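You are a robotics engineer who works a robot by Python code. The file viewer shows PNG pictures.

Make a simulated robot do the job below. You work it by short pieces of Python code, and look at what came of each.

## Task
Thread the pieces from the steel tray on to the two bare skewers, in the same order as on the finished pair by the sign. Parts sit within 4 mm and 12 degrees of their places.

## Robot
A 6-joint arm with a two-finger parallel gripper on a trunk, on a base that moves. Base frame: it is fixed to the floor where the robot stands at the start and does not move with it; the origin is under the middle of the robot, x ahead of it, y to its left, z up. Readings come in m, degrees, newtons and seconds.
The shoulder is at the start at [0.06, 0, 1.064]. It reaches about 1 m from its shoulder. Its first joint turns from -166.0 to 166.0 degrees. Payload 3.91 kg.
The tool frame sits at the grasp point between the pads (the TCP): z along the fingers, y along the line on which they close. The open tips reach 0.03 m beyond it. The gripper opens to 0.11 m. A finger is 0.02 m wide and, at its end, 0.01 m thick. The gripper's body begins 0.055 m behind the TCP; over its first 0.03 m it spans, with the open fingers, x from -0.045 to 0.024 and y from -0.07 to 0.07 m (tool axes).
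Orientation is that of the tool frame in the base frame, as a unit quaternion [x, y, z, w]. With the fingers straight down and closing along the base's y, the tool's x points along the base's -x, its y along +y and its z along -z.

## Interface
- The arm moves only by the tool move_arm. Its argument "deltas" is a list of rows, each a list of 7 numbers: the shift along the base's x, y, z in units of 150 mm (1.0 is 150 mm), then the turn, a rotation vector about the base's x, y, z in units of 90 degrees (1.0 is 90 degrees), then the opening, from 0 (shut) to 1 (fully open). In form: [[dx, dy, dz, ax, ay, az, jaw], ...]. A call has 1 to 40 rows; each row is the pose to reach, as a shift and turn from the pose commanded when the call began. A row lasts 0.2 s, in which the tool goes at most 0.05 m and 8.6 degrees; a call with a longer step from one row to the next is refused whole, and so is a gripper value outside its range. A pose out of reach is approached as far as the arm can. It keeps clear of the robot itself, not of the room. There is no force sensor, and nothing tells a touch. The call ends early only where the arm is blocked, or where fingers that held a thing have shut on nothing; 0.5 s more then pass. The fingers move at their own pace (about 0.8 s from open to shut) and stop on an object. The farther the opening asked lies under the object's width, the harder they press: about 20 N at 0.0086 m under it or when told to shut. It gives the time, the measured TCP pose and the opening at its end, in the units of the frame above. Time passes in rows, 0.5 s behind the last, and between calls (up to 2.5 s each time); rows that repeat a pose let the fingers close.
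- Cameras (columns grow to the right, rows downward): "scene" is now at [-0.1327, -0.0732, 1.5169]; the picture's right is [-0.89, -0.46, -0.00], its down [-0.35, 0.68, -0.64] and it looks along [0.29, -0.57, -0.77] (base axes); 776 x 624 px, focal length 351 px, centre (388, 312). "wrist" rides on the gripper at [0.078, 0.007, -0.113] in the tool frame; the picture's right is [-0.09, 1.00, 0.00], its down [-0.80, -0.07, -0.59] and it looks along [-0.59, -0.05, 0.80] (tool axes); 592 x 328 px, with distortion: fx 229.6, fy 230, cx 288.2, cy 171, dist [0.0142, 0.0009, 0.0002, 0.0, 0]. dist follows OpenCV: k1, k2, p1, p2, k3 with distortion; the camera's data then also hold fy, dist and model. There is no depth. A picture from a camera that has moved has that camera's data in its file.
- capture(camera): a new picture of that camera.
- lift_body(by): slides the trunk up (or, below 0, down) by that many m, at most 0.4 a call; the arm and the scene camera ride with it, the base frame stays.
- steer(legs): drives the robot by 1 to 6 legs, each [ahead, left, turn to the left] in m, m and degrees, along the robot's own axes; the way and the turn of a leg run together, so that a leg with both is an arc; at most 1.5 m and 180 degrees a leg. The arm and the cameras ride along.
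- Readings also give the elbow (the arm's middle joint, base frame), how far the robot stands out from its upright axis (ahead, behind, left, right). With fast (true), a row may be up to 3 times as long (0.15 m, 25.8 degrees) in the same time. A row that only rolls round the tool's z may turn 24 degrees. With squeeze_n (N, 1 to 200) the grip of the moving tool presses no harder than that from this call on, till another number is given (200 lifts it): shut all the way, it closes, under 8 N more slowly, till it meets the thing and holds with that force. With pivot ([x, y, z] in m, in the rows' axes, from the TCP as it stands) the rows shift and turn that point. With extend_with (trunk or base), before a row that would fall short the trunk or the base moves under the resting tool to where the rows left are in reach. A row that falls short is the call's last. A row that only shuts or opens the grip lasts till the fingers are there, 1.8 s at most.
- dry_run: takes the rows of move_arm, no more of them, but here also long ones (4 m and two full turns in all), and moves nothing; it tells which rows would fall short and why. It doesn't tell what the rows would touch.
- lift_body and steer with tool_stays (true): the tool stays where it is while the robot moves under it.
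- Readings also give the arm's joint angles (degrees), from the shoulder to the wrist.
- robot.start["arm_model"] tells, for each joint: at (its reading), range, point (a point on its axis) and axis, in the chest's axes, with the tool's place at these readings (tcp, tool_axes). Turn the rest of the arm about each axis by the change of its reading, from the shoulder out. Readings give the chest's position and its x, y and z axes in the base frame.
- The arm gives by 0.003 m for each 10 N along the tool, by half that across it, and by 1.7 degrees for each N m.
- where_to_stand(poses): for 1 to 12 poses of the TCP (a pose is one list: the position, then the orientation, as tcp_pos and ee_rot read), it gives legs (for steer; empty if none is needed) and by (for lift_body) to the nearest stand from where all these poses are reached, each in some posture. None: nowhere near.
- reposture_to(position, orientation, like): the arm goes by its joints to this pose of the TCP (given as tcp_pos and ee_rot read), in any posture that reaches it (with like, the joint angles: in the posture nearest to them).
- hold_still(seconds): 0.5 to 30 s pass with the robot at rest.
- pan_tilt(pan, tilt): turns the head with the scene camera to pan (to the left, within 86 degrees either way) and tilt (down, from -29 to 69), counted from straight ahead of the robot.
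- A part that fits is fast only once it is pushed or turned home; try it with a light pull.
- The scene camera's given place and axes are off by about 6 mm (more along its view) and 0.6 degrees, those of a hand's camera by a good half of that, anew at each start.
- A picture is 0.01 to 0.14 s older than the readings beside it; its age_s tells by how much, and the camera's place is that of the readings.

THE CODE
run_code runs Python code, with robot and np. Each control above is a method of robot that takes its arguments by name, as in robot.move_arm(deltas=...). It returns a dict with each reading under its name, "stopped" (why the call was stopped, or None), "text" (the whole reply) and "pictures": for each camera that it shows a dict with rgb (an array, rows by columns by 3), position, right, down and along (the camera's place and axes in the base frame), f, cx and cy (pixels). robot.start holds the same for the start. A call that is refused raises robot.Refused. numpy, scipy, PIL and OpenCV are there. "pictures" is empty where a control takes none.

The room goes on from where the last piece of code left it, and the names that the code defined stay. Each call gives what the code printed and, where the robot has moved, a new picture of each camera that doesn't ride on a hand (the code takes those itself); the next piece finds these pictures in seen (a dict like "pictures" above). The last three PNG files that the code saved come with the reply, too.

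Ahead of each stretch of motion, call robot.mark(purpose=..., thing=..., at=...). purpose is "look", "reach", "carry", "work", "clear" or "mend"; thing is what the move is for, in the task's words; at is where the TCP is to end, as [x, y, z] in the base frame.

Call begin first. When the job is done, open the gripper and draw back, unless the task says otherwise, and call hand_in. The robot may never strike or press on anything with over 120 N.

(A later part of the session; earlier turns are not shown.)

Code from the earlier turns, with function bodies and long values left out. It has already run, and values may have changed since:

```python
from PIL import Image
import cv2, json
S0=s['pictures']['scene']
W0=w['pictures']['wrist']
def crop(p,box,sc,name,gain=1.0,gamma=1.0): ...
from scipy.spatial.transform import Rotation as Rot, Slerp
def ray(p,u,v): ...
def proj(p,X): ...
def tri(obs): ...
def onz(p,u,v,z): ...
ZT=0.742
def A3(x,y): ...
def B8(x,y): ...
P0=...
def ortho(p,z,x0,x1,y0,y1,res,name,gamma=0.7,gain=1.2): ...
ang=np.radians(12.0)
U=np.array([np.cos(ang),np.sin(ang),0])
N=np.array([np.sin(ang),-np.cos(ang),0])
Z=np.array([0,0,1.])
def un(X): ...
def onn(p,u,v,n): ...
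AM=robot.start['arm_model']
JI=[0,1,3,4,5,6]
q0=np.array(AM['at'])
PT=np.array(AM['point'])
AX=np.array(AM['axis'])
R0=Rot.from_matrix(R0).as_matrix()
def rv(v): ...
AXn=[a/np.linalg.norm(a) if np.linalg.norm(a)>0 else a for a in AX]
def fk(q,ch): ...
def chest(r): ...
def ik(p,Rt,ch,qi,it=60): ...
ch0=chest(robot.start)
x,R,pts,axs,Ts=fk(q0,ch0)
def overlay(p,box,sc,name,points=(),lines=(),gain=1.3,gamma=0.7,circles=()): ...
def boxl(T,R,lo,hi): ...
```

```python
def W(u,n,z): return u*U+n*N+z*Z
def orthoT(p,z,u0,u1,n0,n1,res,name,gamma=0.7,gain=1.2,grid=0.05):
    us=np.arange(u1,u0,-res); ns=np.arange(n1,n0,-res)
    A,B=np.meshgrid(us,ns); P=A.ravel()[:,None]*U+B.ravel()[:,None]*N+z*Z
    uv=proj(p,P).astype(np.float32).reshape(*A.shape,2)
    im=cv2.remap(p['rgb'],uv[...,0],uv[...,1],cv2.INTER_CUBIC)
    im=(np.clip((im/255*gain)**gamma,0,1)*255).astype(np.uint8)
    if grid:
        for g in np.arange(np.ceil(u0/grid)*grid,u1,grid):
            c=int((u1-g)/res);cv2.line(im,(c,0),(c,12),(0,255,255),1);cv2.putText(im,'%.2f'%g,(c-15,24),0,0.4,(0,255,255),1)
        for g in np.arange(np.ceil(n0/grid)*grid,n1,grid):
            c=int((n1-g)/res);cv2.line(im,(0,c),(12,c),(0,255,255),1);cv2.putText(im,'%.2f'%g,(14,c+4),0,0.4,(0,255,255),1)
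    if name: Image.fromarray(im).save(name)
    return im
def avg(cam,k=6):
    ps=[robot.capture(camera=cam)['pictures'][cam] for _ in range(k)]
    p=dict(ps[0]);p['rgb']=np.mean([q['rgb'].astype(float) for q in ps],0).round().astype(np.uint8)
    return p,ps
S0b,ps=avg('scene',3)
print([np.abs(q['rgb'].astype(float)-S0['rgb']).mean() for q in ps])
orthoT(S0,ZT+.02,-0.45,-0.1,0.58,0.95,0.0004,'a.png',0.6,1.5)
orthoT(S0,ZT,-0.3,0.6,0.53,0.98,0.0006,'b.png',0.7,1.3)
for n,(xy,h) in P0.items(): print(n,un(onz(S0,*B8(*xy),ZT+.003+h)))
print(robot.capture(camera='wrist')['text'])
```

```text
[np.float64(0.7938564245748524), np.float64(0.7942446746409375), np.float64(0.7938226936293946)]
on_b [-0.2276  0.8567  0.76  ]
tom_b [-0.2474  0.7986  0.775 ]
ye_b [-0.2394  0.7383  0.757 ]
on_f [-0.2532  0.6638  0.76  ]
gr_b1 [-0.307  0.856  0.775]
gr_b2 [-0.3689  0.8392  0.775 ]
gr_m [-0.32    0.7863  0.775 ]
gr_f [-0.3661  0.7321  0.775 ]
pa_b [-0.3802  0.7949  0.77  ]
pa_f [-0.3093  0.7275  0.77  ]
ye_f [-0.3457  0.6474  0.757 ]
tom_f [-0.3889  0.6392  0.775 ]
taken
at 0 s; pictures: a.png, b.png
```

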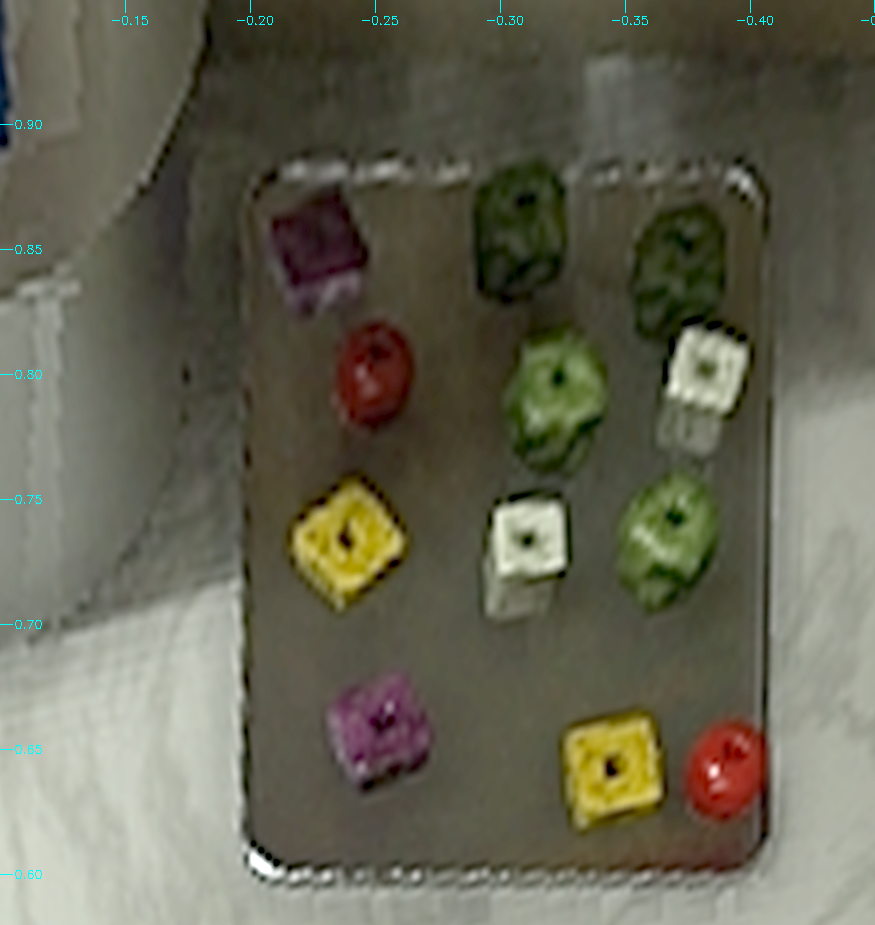

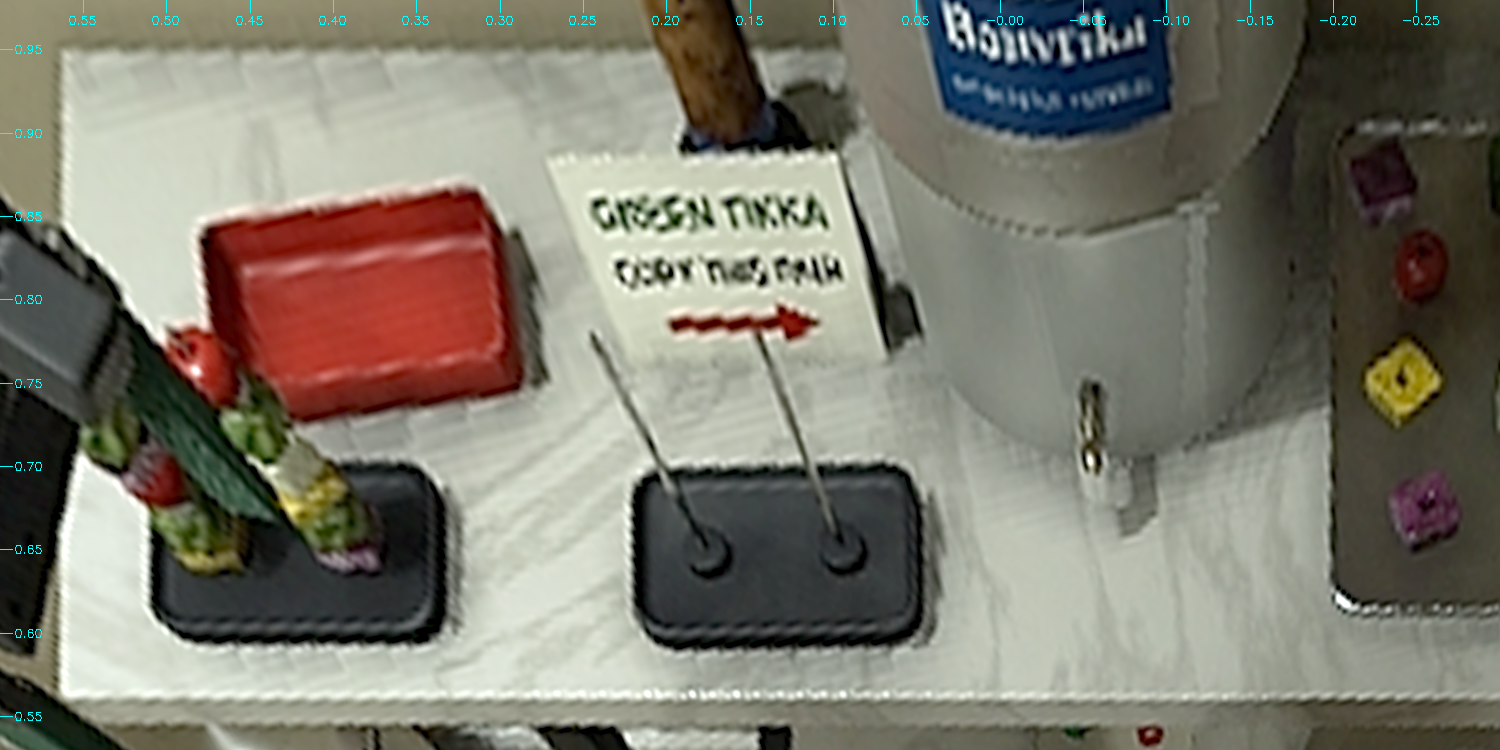

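```python
def toolR(az,th):
    a=np.radians(az);t=np.radians(th)
    f=np.sin(a)*U+np.cos(a)*N
    z=np.sin(t)*f-np.cos(t)*Z; x=np.cos(t)*f+np.sin(t)*Z
    return np.c_[x,np.cross(z,x),z]
def ikall(p,Rt,ch,br):
    sh=ch[0]+ch[1]@PT[1]; w=p-Rt[:,2]*0.205; d=ch[1].T@(w-sh)
    j1=-np.degrees(np.arctan2(d[1],d[0]))
    q,e=ik(p,Rt,ch,[j1,50,0,80,br[0],br[1],br[2]])
    q=(q+180)%360-180
    return q,e
def chest_at(us,ns,zs,hd=0):
    Rc=rv(Z*np.radians(hd)); return (W(us,ns,zs)-Rc@PT[1],Rc)
picks=dict(on_b=(-.228,.857,25),ye_b=(-.239,.738,42),on_f=(-.253,.664,20),gr_b2=(-.369,.839,0),pa_b=(-.38,.795,-17),ye_f=(-.346,.647,11),tom_f=(-.389,.639,60))
for br in [(-90,-50,-90),(90,50,90)]:
  for st in [(0.17,0.22,1.064),(0.17,0.22,0.9)]:
    ch=chest_at(*st);print(br,st)
    for k,(u,n,az) in picks.items():
        Rt=toolR(az,42);p=W(u,n,0.755)-Rt[:,2]*0.02
        q,e=ikall(p,Rt,ch,br);x,R,pts,axs,_=fk(q,ch)
        print('  ',k,q[JI].round(0),round(e,4),un(pts[5]).round(3),un(pts[5]+axs[5]*0.065).round(3))
    for k,u in (('L',.17),('R',.09)):
        for z in (0.76,0.93):
            Rt=toolR(15,42);p=W(u,0.636,z)-Rt[:,2]*0.02
            q,e=ikall(p,Rt,ch,br);x,R,pts,axs,_=fk(q,ch)
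            print('  ',k,z,q[JI].round(0),round(e,4),un(pts[5]).round(3),un(pts[5]+axs[5]*0.065).round(3))
```

```text
(-90, -50, -90) (0.17, 0.22, 1.064)
   on_b [ 123.   82.   52. -121.  -47. -114.] 0.0 [-0.292  0.721  0.922] [-0.287  0.669  0.882]
   ye_b [ 133.   79.   60. -130.  -60. -131.] 0.0 [-0.34   0.626  0.922] [-0.333  0.571  0.889]
   on_f [ 138.   72.   82. -108.  -44. -142.] 0.0 [-0.304  0.523  0.922] [-0.267  0.477  0.895]
   gr_b2 [ 130.   87.   41. -122.  -38.  -95.] 0.0 [-0.369  0.689  0.922] [-0.364  0.64   0.879]
   pa_b [ 129.   81.   58. -101.  -22. -104.] 0.0 [-0.336  0.651  0.922] [-0.307  0.611  0.88 ]
   ye_f [ 143.   76.   71. -113.  -45. -131.] 0.0 [-0.375  0.499  0.922] [-0.34   0.455  0.889]
   tom_f [ 146.   98.   11. -148.  -98. -131.] 0.0 [-0.519  0.564  0.922] [-0.53   0.509  0.889]
   L 0.76 [ 73.  68. 124.  -8. -54. 178.] 0.0 [0.131 0.491 0.927] [0.194 0.476 0.929]
   L 0.93 [  73.   33.  130.  -15.  -26. -173.] 0.0 [0.131 0.491 1.097] [0.192 0.469 1.092]
   R 0.76 [ 90.  67. 123. -23. -51. 174.] 0.0 [0.051 0.491 0.927] [0.115 0.479 0.932]
   R 0.93 [  92.   35.  130.  -42.  -29. -165.] 0.0 [0.051 0.491 1.097] [0.108 0.462 1.086]
(-90, -50, -90) (0.17, 0.22, 0.9)
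   on_b [ 124.   67.   56. -129.  -54. -101.] 0.0 [-0.292  0.721  0.922] [-0.3    0.672  0.88 ]
   ye_b [ 133.   63.   63. -134.  -68. -121.] 0.0 [-0.34   0.626  0.922] [-0.343  0.573  0.885]
   on_f [ 139.   55.   84. -122.  -51. -123.] 0.0 [-0.304  0.523  0.922] [-0.285  0.472  0.886]
   gr_b2 [ 131.   71.   45. -132.  -46.  -82.] 0.0 [-0.369  0.689  0.922] [-0.378  0.641  0.879]
   pa_b [ 131.   65.   60. -127.  -29.  -77.] 0.0 [-0.336  0.651  0.922] [-0.336  0.602  0.88 ]
   ye_f [ 144.   59.   74. -124.  -52. -115.] 0.0 [-0.375  0.499  0.922] [-0.356  0.451  0.883]
   tom_f [ 146.   82.   20. -147. -104. -127.] 0.0 [-0.519  0.564  0.922] [-0.533  0.511  0.887]
   L 0.76 [  73.   34.  130.  -15.  -27. -174.] 0.0 [0.131 0.491 0.927] [0.192 0.469 0.923]
   L 0.93 [  92.    7.  126. -116.  -21.  -85.] 0.0 [0.131 0.491 1.097] [0.113 0.446 1.054]
   R 0.76 [  92.   36.  130.  -40.  -30. -166.] 0.0 [0.051 0.491 0.927] [0.109 0.463 0.917]
   R 0.93 [ 107.   10.  123. -116.  -31.  -96.] 0.0 [0.051 0.491 1.097] [0.045 0.442 1.054]
(90, 50, 90) (0.17, 0.22, 1.064)
   on_b [117.  80.  39.  50.  52.  87.] 0.0 [-0.292  0.721  0.922] [-0.275  0.766  0.966]
   ye_b [126.  77.  47.  48.  65.  66.] 0.0 [-0.34   0.626  0.922] [-0.33   0.677  0.962]
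   on_f [132.  70.  66.  59.  48.  63.] 0.0 [-0.304  0.523  0.922] [-0.318  0.573  0.961]
   gr_b2 [123.  84.  30.  44.  43. 108.] 0.0 [-0.369  0.688  0.922] [-0.349  0.735  0.964]
   pa_b [124.  79.  44.  46.  27. 115.] 0.0 [-0.336  0.651  0.922] [-0.322  0.701  0.962]
   ye_f [137.  74.  56.  56.  50.  72.] 0.0 [-0.375  0.499  0.922] [-0.385  0.548  0.964]
   tom_f [138.  95.   7.  36. 100.  60.] 0.0 [-0.519  0.564  0.922] [-0.499  0.613  0.96 ]
   L 0.76 [ 98.  67. 117. 147.  45.  -3.] 0.0 [0.131 0.491 0.927] [0.068 0.505 0.925]
   L 0.93 [ 90.  30. 117. 108.  19.  50.] 0.0 [0.131 0.491 1.097] [0.1   0.537 1.13 ]
   R 0.76 [110.  65. 111. 130.  39.   5.] 0.0 [0.051 0.491 0.927] [-0.01   0.511  0.931]
   R 0.93 [102.  31. 113.  89.  25.  60.] 0.0 [0.051 0.491 1.097] [0.03  0.539 1.135]
(90, 50, 90) (0.17, 0.22, 0.9)
   on_b [117.  65.  44.  44.  59.  97.] 0.0 [-0.292  0.721  0.922] [-0.265  0.761  0.965]
   ye_b [125.  62.  51.  44.  73.  75.] 0.0 [-0.34   0.626  0.922] [-0.321  0.672  0.964]
   on_f [131.  53.  70.  51.  56.  77.] 0.0 [-0.305  0.523  0.922] [-0.302  0.572  0.965]
   gr_b2 [123.  70.  35.  38.  50. 117.] 0.0 [-0.369  0.688  0.922] [-0.34   0.732  0.961]
   pa_b [123.  63.  49.  34.  34. 129.] 0.0 [-0.336  0.651  0.922] [-0.307  0.699  0.956]
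   ye_f [137.  57.  60.  48.  57.  85.] 0.0 [-0.375  0.499  0.922] [-0.371  0.548  0.966]
   tom_f [138.  79.  13.  37. 107.  65.] 0.0 [-0.519  0.564  0.922] [-0.495  0.609  0.962]
   L 0.76 [ 91.  32. 118. 111.  20.  46.] 0.0 [0.131 0.491 0.927] [0.096 0.536 0.958]
   L 0.93 [ 73.   5. 114.  19.  21. 154.] 0.0 [0.131 0.491 1.097] [0.193 0.496 1.116]
   R 0.76 [102.  32. 113.  92.  25.  57.] 0.0 [0.051 0.491 0.927] [0.027 0.539 0.964]
   R 0.93 [ 92.   7. 108.  37.  32. 125.] 0.0 [0.051 0.491 1.097] [0.097 0.519 1.133]
at 0 s; pictures: none, as the robot has not moved
```

```python
def mkrows(poses,p0,Rs):
    return [list(map(float,np.r_[(p-p0)/0.15,np.degrees(Rot.from_matrix(R@Rs.T).as_rotvec())/90,g])) for p,R,g in poses]
pS=np.array(robot.start['tcp_pos']);RS=Rot.from_quat(robot.start['ee_rot']).as_matrix()
def test_stand(st,hd):
    ch=chest_at(*st,hd)
    keys=[(0.1,0.55,0.98,15,38),(0.17,.636,.93,15,38),(0.17,.636,.76,15,38),(0.17,.636,.93,15,38),(0.09,.636,.93,15,38),(0.09,.636,.76,15,38),(0.09,.636,.93,15,38),(-0.25,.6,.9,20,38),(-.253,.664,.755,20,38),(-.346,.647,.755,11,38),(-.389,.639,.755,58,32),(-.369,.839,.755,0,46),(-.38,.795,.755,-17,40),(-.228,.857,.755,25,50)]
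    qs=[q0.copy()];q=None
    for u,n,z,az,th in keys:
        Rt=toolR(az,th);p=W(u,n,z)-Rt[:,2]*0.02
        q,e=ikall(p,Rt,ch,(90,50,90));qs.append(q);print((u,n,z,az,th),q[JI].round(0),round(e,4))
    poses=[]
    for i,(a,b) in enumerate(zip(qs[:-1],qs[1:])):
        for s in np.linspace(0,1,9 if i==0 else 3)[1:]:
            x,R,*_=fk(a+(b-a)*s,ch0);poses.append((x,R,1))
    r=robot.dry_run(deltas=mkrows(poses,pS,RS));print(len(poses),r['text'])
for hd in (0,-25):
    print('heading',hd);test_stand((0.14,0.23,1.064),hd)
```

```text
heading 0
(0.1, 0.55, 0.98, 15, 38) [ 92.  11. 126.  65.  19.  93.] 0.0
(0.17, 0.636, 0.93, 15, 38) [ 81.  28. 117.  97.  11.  69.] 0.0
(0.17, 0.636, 0.76, 15, 38) [ 92.  65. 119. 154.  41.  -3.] 0.0
(0.17, 0.636, 0.93, 15, 38) [ 81.  28. 117.  97.  11.  69.] 0.0
(0.09, 0.636, 0.93, 15, 38) [ 94.  29. 115.  82.  19.  73.] 0.0
(0.09, 0.636, 0.76, 15, 38) [105.  64. 114. 136.  36.   2.] 0.0
(0.09, 0.636, 0.93, 15, 38) [ 94.  29. 115.  82.  19.  73.] 0.0
(-0.25, 0.6, 0.9, 20, 38) [134.  48.  82.  50.  52.  71.] 0.0
(-0.253, 0.664, 0.755, 20, 38) [130.  68.  72.  58.  44.  64.] 0.0
(-0.346, 0.647, 0.755, 11, 38) [135.  71.  62.  54.  45.  73.] 0.0
(-0.389, 0.639, 0.755, 58, 32) [135.  83.  31.  29.  82.  57.] 0.0
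(-0.369, 0.839, 0.755, 0, 46) [124.  81.  39.  56.  38.  96.] 0.0
(-0.38, 0.795, 0.755, -17, 40) [122.  76.  50.  46.  24. 115.] 0.0
(-0.228, 0.857, 0.755, 25, 50) [119.  79.  46.  64.  51.  73.] 0.0
34 would fall short: row 7, 8, 12, 18, 19, 22, 26, 27, 28, 29 (row 7: the arm can't take that pose from this posture; short by 0.006 m and 55.0 degrees; another posture of the arm reaches the last pose; with extend_with the robot looks for a place from which the rows are in reach)
heading -25
(0.1, 0.55, 0.98, 15, 38) [ 67.  11. 126.  65.  19.  93.] 0.0
(0.17, 0.636, 0.93, 15, 38) [ 56.  28. 117.  97.  11.  69.] 0.0
(0.17, 0.636, 0.76, 15, 38) [ 67.  65. 119. 154.  41.  -3.] 0.0
(0.17, 0.636, 0.93, 15, 38) [ 56.  28. 117.  97.  11.  69.] 0.0
(0.09, 0.636, 0.93, 15, 38) [ 69.  29. 115.  82.  19.  73.] 0.0
(0.09, 0.636, 0.76, 15, 38) [ 80.  64. 114. 136.  36.   3.] 0.0
(0.09, 0.636, 0.93, 15, 38) [ 69.  29. 115.  82.  19.  73.] 0.0
(-0.25, 0.6, 0.9, 20, 38) [109.  48.  82.  50.  52.  71.] 0.0
(-0.253, 0.664, 0.755, 20, 38) [105.  68.  72.  58.  44.  64.] 0.0
(-0.346, 0.647, 0.755, 11, 38) [110.  71.  62.  54.  45.  73.] 0.0
(-0.389, 0.639, 0.755, 58, 32) [110.  83.  31.  29.  82.  57.] 0.0
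(-0.369, 0.839, 0.755, 0, 46) [99. 81. 39. 56. 38. 96.] 0.0
(-0.38, 0.795, 0.755, -17, 40) [ 97.  76.  50.  46.  24. 115.] 0.0
(-0.228, 0.857, 0.755, 25, 50) [94. 79. 46. 64. 51. 73.] 0.0
34 would fall short: row 7, 8, 12, 18, 19, 28, 29 (row 7: the arm can't take that pose from this posture; short by 0.004 m and 69.0 degrees; another posture of the arm reaches the last pose; with extend_with the robot looks for a place from which the rows are in reach)
at 0 s; pictures: scene
```

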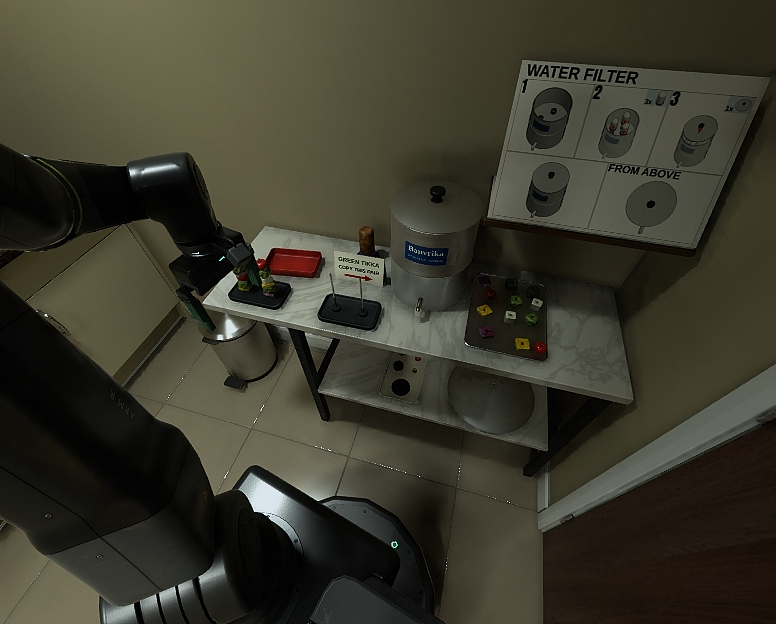

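```python
def mkrows(poses,p0,Rs):
    rows=[];prev=np.zeros(3)
    for p,R,g in poses:
        v=Rot.from_matrix(R@Rs.T).as_rotvec();t=np.linalg.norm(v)
        if t>1e-6:
            v2=v*(1-2*np.pi/t)
            if np.linalg.norm(v2-prev)<np.linalg.norm(v-prev):v=v2
        prev=v
        rows.append(list(map(float,np.r_[(p-p0)/0.15,np.degrees(v)/90,g])))
    return rows
def test_keys(st,hd,keys):
    ch=chest_at(*st,hd)
    for u,n,z,az,th in keys:
        Rt=toolR(az,th);p=W(u,n,z)-Rt[:,2]*0.02
        q,e=ikall(p,Rt,ch,(90,50,90))
        poses=[]
        for s in np.linspace(0,1,25)[1:]:
            x,R,*_=fk(q0+(q-q0)*s,ch0);poses.append((x,R,1))
        r=robot.dry_run(deltas=mkrows(poses,pS,RS));print((u,n,z,az,th),q[JI].round(0),r['text'][:230])
keys=[(0.17,.636,.93,15,38),(0.17,.636,.76,15,38),(0.09,.636,.93,15,38),(0.09,.636,.76,15,38),(-0.25,.6,.9,20,38),(-.253,.664,.755,20,38),(-.346,.647,.755,11,38),(-.389,.639,.755,58,32),(-.369,.839,.755,0,46),(-.38,.795,.755,-17,40),(-.228,.857,.755,25,50)]
for hd in (0,-25):
    print(hd);test_keys((0.14,0.23,1.064),hd,keys)
```

```text
0
(0.17, 0.636, 0.93, 15, 38) [ 81.  28. 117.  97.  11.  69.] every row is in reach
(0.17, 0.636, 0.76, 15, 38) [ 92.  65. 119. 154.  41.  -3.] every row is in reach
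(0.09, 0.636, 0.93, 15, 38) [ 94.  29. 115.  82.  19.  73.] every row is in reach
(0.09, 0.636, 0.76, 15, 38) [105.  64. 114. 136.  36.   2.] every row is in reach
(-0.25, 0.6, 0.9, 20, 38) [134.  48.  82.  50.  52.  71.] every row is in reach
(-0.253, 0.664, 0.755, 20, 38) [130.  68.  72.  58.  44.  64.] every row is in reach
(-0.346, 0.647, 0.755, 11, 38) [135.  71.  62.  54.  45.  73.] every row is in reach
(-0.389, 0.639, 0.755, 58, 32) [135.  83.  31.  29.  82.  57.] every row is in reach
(-0.369, 0.839, 0.755, 0, 46) [124.  81.  39.  56.  38.  96.] every row is in reach
(-0.38, 0.795, 0.755, -17, 40) [122.  76.  50.  46.  24. 115.] every row is in reach
(-0.228, 0.857, 0.755, 25, 50) [119.  79.  46.  64.  51.  73.] every row is in reach
-25
(0.17, 0.636, 0.93, 15, 38) [ 56.  28. 117.  97.  11.  69.] every row is in reach
(0.17, 0.636, 0.76, 15, 38) [ 67.  65. 119. 154.  41.  -3.] every row is in reach
(0.09, 0.636, 0.93, 15, 38) [ 69.  29. 115.  82.  19.  73.] every row is in reach
(0.09, 0.636, 0.76, 15, 38) [ 80.  64. 114. 136.  36.   3.] every row is in reach
(-0.25, 0.6, 0.9, 20, 38) [109.  48.  82.  50.  52.  71.] every row is in reach
(-0.253, 0.664, 0.755, 20, 38) [105.  68.  72.  58.  44.  64.] every row is in reach
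(-0.346, 0.647, 0.755, 11, 38) [110.  71.  62.  54.  45.  73.] every row is in reach
(-0.389, 0.639, 0.755, 58, 32) [110.  83.  31.  29.  82.  57.] every row is in reach
(-0.369, 0.839, 0.755, 0, 46) [99. 81. 39. 56. 38. 96.] every row is in reach
(-0.38, 0.795, 0.755, -17, 40) [ 97.  76.  50.  46.  24. 115.] every row is in reach
(-0.228, 0.857, 0.755, 25, 50) [94. 79. 46. 64. 51. 73.] every row is in reach
at 0 s; pictures: scene
```

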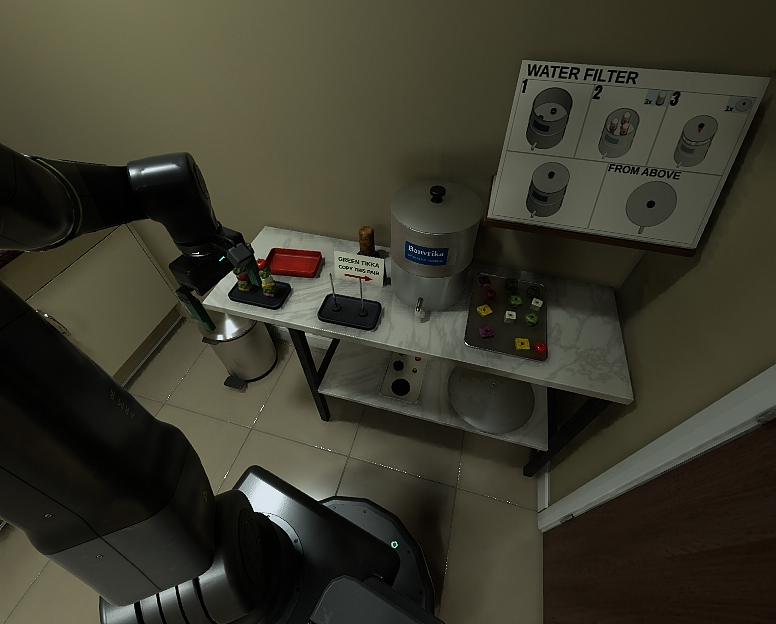

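```python
robot.mark(purpose='reach',thing='pieces on the steel tray',at=[0.36,-0.553,1.065])
r=robot.steer(legs=[[0.166,-0.151,-15]]);print(r['text']);last=r
S1=robot.capture(camera='scene')['pictures']['scene'];W1=robot.capture(camera='wrist')['pictures']['wrist']
W1['tcp']=np.array(r['tcp_pos']);W1['R']=Rot.from_quat(r['ee_rot']).as_matrix()
W0['tcp']=pS;W0['R']=RS
crop(W1,(0,0,592,328),2.5,'a.png',1,0.9)
crop(S1,(100,230,600,480),3,'b.png',1.3,0.7)
```

```text
t: 2.0
tcp_pos: [0.3602, -0.5546, 1.0646]
ee_rot: [0.132, 0.991, 0.001, -0.001]
grip_width: 0.1102
joint angles: [42.3, 20.0, 0.0, 98.4, 0.0, 61.7, -42.4]
elbow: [0.2559, -0.2738, 1.4859]
trunk travel left (down, up): [-0.479, 0.061]
robot x, y, heading: [0.1452, -0.1713, -15.0]
stands out: [0.408, 0.28, 0.28, 0.384]
chest position: [0.1462, -0.1737, 1.0643]
chest axes: [[0.9656, -0.26, -0.0004], [0.26, 0.9656, 0.001], [0.0001, -0.0011, 1.0]]
head pan, tilt: [-62.9, 50.0]
at 2 s; pictures: scene, a.png, b.png
```

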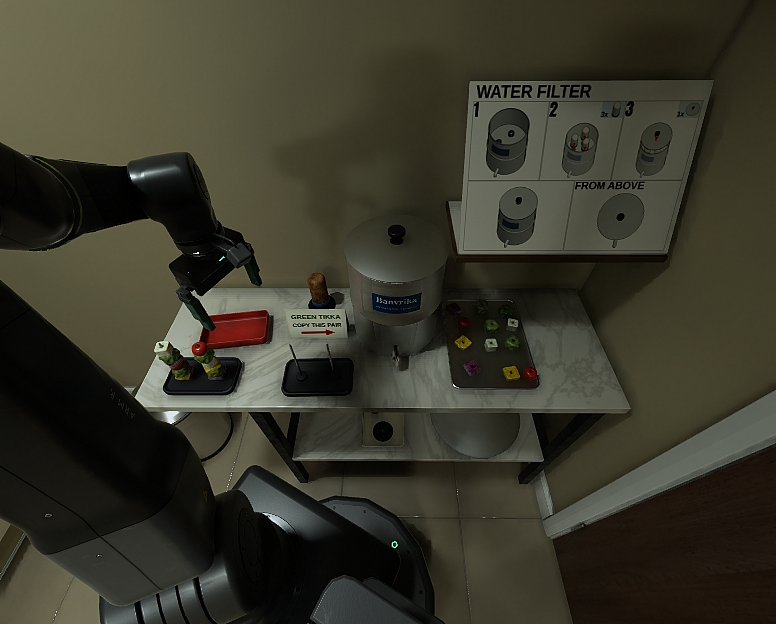

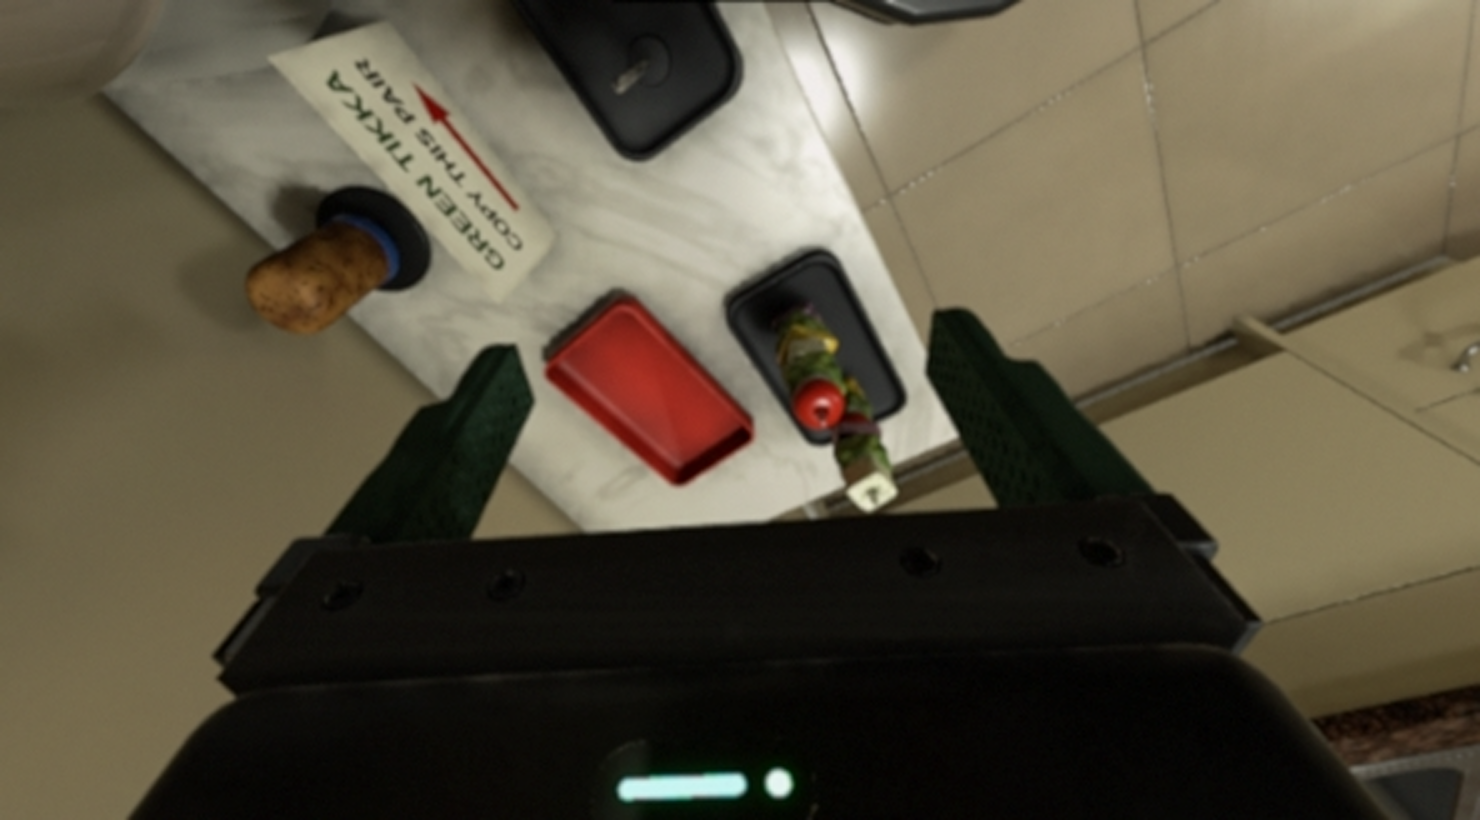

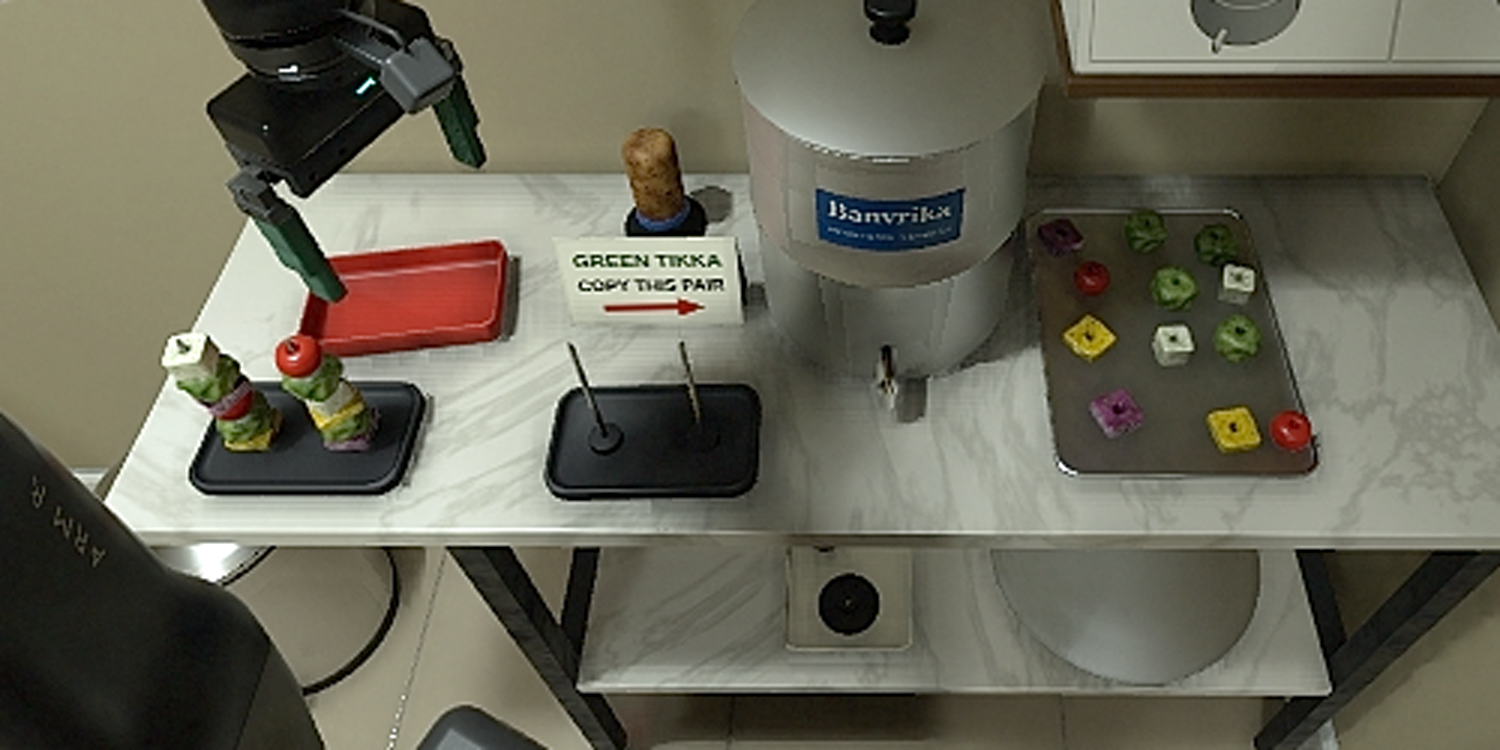

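```python
S1,_=avg('scene',4)
crop(S1,(145,330,255,402),12,'a.png',1.4,0.75)
crop(S1,(272,300,372,402),10,'b.png',1.6,0.6)
crop(S1,(432,240,552,400),8,'c.png',1.6,0.65)
print(un(S1['position']))
```

```text
[-0.0449  0.2039  1.5169]
at 2 s; pictures: a.png, b.png, c.png
```

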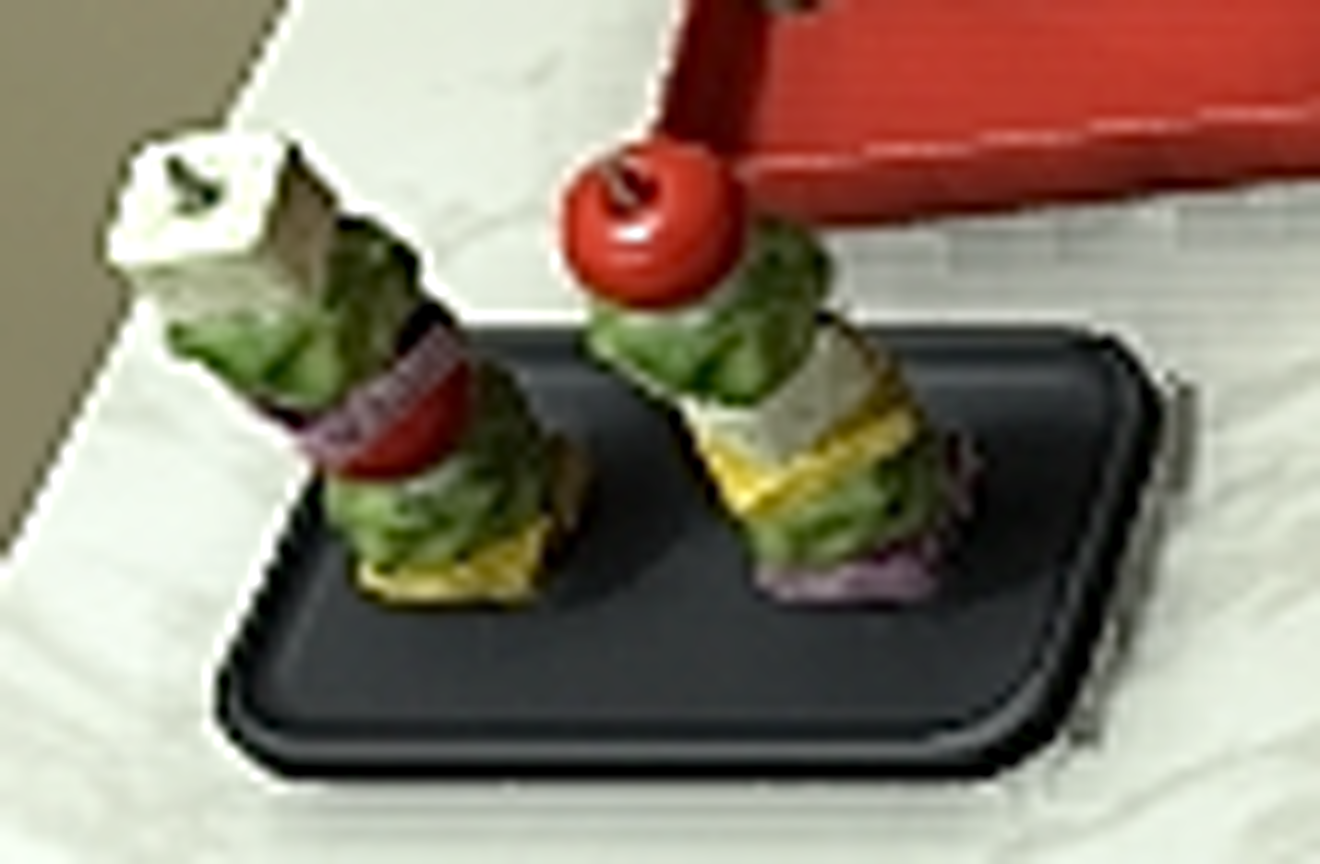

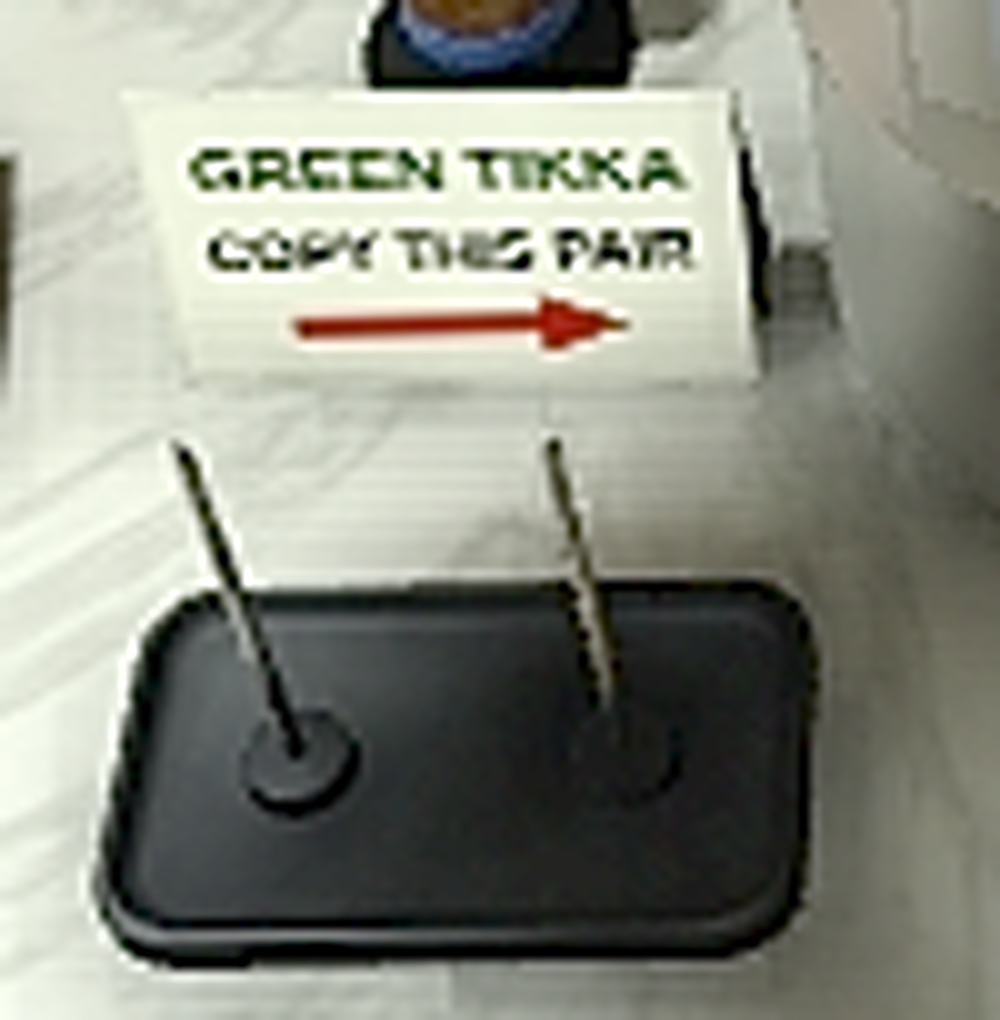

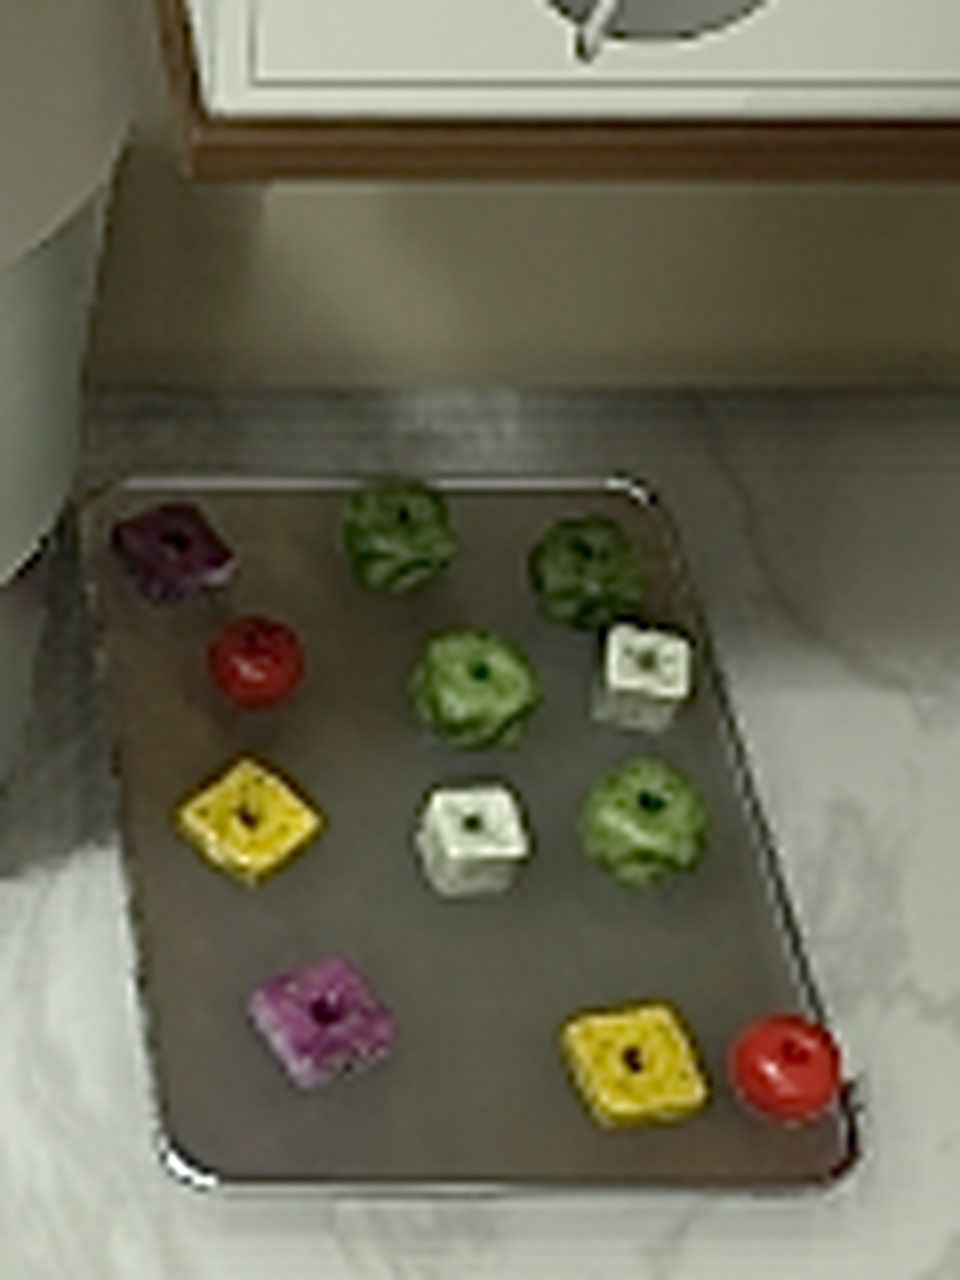

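```python
from scipy.optimize import least_squares
def C(box,sc): return lambda x,y:(box[0]+(x+.5)/sc-.5,box[1]+(y+.5)/sc-.5)
c1t=C((432,240),8);c1s=C((272,300),10);c1r=C((145,330),12);c0t=C((440,250),8);c0s=C((200,210),6);cw0=C((0,0),2);cw1=C((0,0),2.5);c0b=C((470,40),4);c0f=C((370,160),7);c1o=C((100,230),3);c0o=C((180,150),3)
PICS=dict(S0=S0,S1=S1,W0=W0,W1=W1)
OBS={}
def ob(n,**k):
    OBS.setdefault(n,{}).update(k)
P1=dict(on_b=(175,541),tom_b=(259,640),ye_b=(248,817),on_f=(324,1011),gr_b1=(402,515),gr_b2=(586,551),gr_m=(480,671),gr_f=(651,802),pa_b=(648,660),pa_f=(473,822),ye_f=(634,1059),tom_f=(795,1052))
for k in P1:
    ob(k,S1=c1t(*P1[k]))
    if k!='on_b': ob(k,S0=c0t(*P0[k][0]))
ob('on_b',S0=c0t(358,238))
ob('tipL',S0=c0s(783,378),S1=c1s(176,440),W0=cw0(140,189),W1=cw1(617,90))
ob('baseL',S0=c0s(819,580),S1=c1s(298,752),W0=cw0(262,135),W1=cw1(645,62))
ob('baseR',S0=c0s(978,610),S1=c1s(620,750),W0=cw0(184,25))
ob('arrow',S0=c0s(1035,415),S1=c1s(632,323),W0=cw0(62,100),W1=cw1(414,83))
ob('arrowtail',S0=c0s(867,389),S1=c1s(293,328),W0=cw0(158,206),W1=cw1(519,209))
ob('signTL',S0=c0s(803,245),S1=c1s(120,92),W0=cw0(108,280),W1=cw1(499,302))
ob('signTR',S0=c0s(1106,291),S1=c1s(730,90),W1=cw1(268,57))
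ob('refLtop',S1=c1r(198,195),W1=cw1(872,491))
ob('refRtop',S0=c0s(357,308),S1=c1r(632,188),W1=cw1(820,409))
ob('ledgeFLb',S0=c0b(55,738),S1=c1t(186,180))
ob('boardBL',S0=c0b(68,708),S1=c1t(208,118))
ob('boardTL',S0=c0b(208,79),S1=(470,80.5))
ob('boardTR',S0=c0b(1203,151),S1=(713.5,80))
ob('knob',S0=c0f(476,208),S1=(396.5,230))
ob('tBR',S0=c0o(1303,410),S1=c1o(1428,177))
ob('tFR',S0=c0o(1360,748),S1=(631,409))
def corr(p,x):
    B=np.c_[p['right'],p['down'],p['along']];B=Rot.from_matrix(B).as_matrix()
    q=dict(p);B2=B@rv(x[3:6]);q['position']=np.array(p['position'])+B@x[:3]
    q['right'],q['down'],q['along']=B2.T;return q
CAL=dict(S=np.zeros(6),W=np.zeros(6));PTS={}
def cp(n): return corr(PICS[n],CAL[n[0]])
def BA(show=True,sig=0.4):
    names=[k for k in OBS if len(OBS[k])>1]
    X0=[tri([(cp(n),*uv) for n,uv in OBS[k].items()])[0] for k in names]
    def res(x):
        cs={n:corr(PICS[n],x[:6] if n[0]=='S' else x[6:12]) for n in PICS if any(n in OBS[k] for k in names)}
        r=[x[:3]/np.array([.004,.004,.007]),x[3:6]/np.radians(.45),x[6:9]/np.array([.0025,.0025,.004]),x[9:12]/np.radians(.3)]
        for i,k in enumerate(names):
            for n,uv in OBS[k].items(): r.append((proj(cs[n],x[12+3*i:15+3*i])[0]-uv)/sig)
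        return np.concatenate(r)
    s=least_squares(res,np.r_[CAL['S'],CAL['W'],np.ravel(X0)],loss='soft_l1',f_scale=1.5,x_scale=0.003)
    CAL['S']=s.x[:6];CAL['W']=s.x[6:12]
    sd=np.sqrt(np.diag(np.linalg.inv(s.jac.T@s.jac)))
    for c,o in(('S',0),('W',6)):print(c,CAL[c][:3]*1e3,np.degrees(CAL[c][3:]),'sd',(sd[o:o+3]*1e3).round(1),np.degrees(sd[o+3:o+6]).round(2))
    for i,k in enumerate(names):
        PTS[k]=s.x[12+3*i:15+3*i]
        if show:print(k,un(PTS[k]),{n:(proj(cp(n),PTS[k])[0]-uv).round(1).tolist() for n,uv in OBS[k].items()})
BA()
```

```text
S [-0.3549  2.7326 -4.643 ] [-0.0903 -0.2466  0.0059] sd [2.9 3.1 3.2] [0.18 0.18 0.22]
W [-1.484   0.3266 -0.0633] [ 0.0502  0.0572 -0.0347] sd [2.3 2.3 3.5] [0.26 0.2  0.15]
on_b [-0.2252  0.848   0.7628] {'S1': [0.1, -0.1], 'S0': [-0.1, 0.0]}
tom_b [-0.2448  0.7926  0.7749] {'S1': [-0.2, 0.2], 'S0': [0.2, -0.1]}
ye_b [-0.237   0.7346  0.754 ] {'S1': [-0.1, 0.1], 'S0': [0.1, -0.1]}
on_f [-0.2504  0.6585  0.7583] {'S1': [0.1, -0.1], 'S0': [-0.1, 0.1]}
gr_b1 [-0.3041  0.8518  0.7723] {'S1': [0.0, -0.0], 'S0': [-0.0, 0.0]}
gr_b2 [-0.3669  0.8381  0.7691] {'S1': [0.1, -0.1], 'S0': [-0.1, 0.1]}
gr_m [-0.3167  0.7784  0.7766] {'S1': [-0.1, 0.1], 'S0': [0.1, -0.1]}
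gr_f [-0.3639  0.7281  0.7722] {'S1': [-0.0, 0.0], 'S0': [0.0, -0.0]}
pa_b [-0.3773  0.7891  0.7691] {'S1': [-0.0, 0.0], 'S0': [0.1, -0.0]}
pa_f [-0.3073  0.7251  0.7654] {'S1': [-0.0, 0.0], 'S0': [0.0, -0.0]}
ye_f [-0.3437  0.6426  0.7555] {'S1': [-0.1, 0.1], 'S0': [0.2, -0.1]}
tom_f [-0.3878  0.6371  0.7698] {'S1': [-0.0, 0.0], 'S0': [0.0, -0.0]}
tipL [0.1724 0.6311 0.8947] {'S0': [-0.2, -0.6], 'S1': [-0.0, -0.1], 'W0': [0.4, 0.1], 'W1': [-0.4, -0.3]}
baseL [0.1713 0.6318 0.7592] {'S0': [0.4, 0.2], 'S1': [0.4, 0.1], 'W0': [-0.2, 0.6], 'W1': [0.3, -0.0]}
baseR [0.0921 0.6295 0.7649] {'S0': [-0.1, 0.0], 'S1': [0.1, -0.0], 'W0': [-0.0, 0.0]}
arrow [0.1045 0.76   0.7635] {'S0': [-0.2, 0.3], 'S1': [-0.7, -0.0], 'W0': [0.0, -0.3], 'W1': [-0.3, 0.1]}
arrowtail [0.1939 0.7584 0.7631] {'S0': [-0.1, -0.3], 'S1': [-0.2, 0.0], 'W0': [0.1, -0.3], 'W1': [-0.1, 0.0]}
signTL [0.2267 0.7793 0.8339] {'S0': [0.2, -0.2], 'S1': [0.3, 0.5], 'W0': [-0.2, -0.2], 'W1': [0.4, 0.6]}
signTR [0.0713 0.78   0.8368] {'S0': [-0.0, 0.3], 'S1': [-0.1, -0.2], 'W1': [-0.1, -0.0]}
refLtop [0.4557 0.6324 0.8843] {'S1': [-0.2, -0.2], 'W1': [-0.0, -0.3]}
refRtop [0.3761 0.6327 0.8839] {'S0': [0.5, -0.1], 'S1': [0.1, 0.4], 'W1': [0.1, 0.3]}
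ledgeFLb [-0.1781  0.7397  1.0311] {'S0': [-0.1, 0.1], 'S1': [0.1, -0.1]}
boardBL [-0.1811  0.7411  1.0507] {'S0': [-0.2, 0.2], 'S1': [0.2, -0.2]}
boardTL [-0.1811  0.8871  1.3106] {'S0': [0.2, -0.4], 'S1': [-0.1, 0.4]}
boardTR [-0.6021  0.8957  1.3085] {'S0': [-0.0, 0.1], 'S1': [0.0, -0.1]}
knob [-0.0584  0.7996  1.0659] {'S0': [0.0, -0.0], 'S1': [-0.0, 0.0]}
tBR [-0.6135  0.9446  0.7391] {'S0': [-0.3, 0.3], 'S1': [0.3, -0.4]}
tFR [-0.599   0.547   0.7548] {'S0': [-0.1, 0.1], 'S1': [0.1, -0.1]}
at 2 s; pictures: none, as the robot has not moved
```

```python
def fingers(p,w):
    L=[]
    for s in(-1,1):
        L+=[[p['tcp']+p['R']@np.array(v) for v in[(.01,s*w/2,-.055),(.01,s*w/2,.03),(-.01,s*w/2,.03),(-.01,s*w/2,-.055)]],[p['tcp']+p['R']@np.array(v) for v in[(.01,s*w/2,.03),(.01,s*(w/2+.01),.03),(.01,s*(w/2+.01),0)]]]
    return L
overlay(W0,(80,115,240,285),6,'a0.png',lines=fingers(W0,.1102)+boxl(W0['tcp'],W0['R'],(-.045,-.07,-.085),(.024,.07,-.055)),gain=1.3,gamma=0.55)
overlay(W0,(355,105,515,275),6,'a1.png',lines=fingers(W0,.1102)+boxl(W0['tcp'],W0['R'],(-.045,-.07,-.085),(.024,.07,-.055)),gain=1.3,gamma=0.55)
s1=cp('S1');overlay(s1,(160,215,275,340),9,'a2.png',lines=fingers(W1,.1102)+boxl(W1['tcp'],W1['R'],(-.024,-.06,-.1),(.024,.06,-.055)),gain=2.3,gamma=0.55)
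for p in(W0,W1):print(p['R'].T@(p['position']-p['tcp']),p['R'].T@p['right'],p['R'].T@p['down'],p['R'].T@p['along'])
```

```text
[ 0.0761  0.0054 -0.114 ] [-0.0885  0.996  -0.0012] [-0.8022 -0.0721 -0.5927] [-0.5905 -0.0515  0.8055]
[ 0.077   0.0064 -0.1145] [-0.0868  0.9961 -0.0012] [-0.8013 -0.0705 -0.5942] [-0.592  -0.0506  0.8044]
at 2 s; pictures: a0.png, a1.png, a2.png
```

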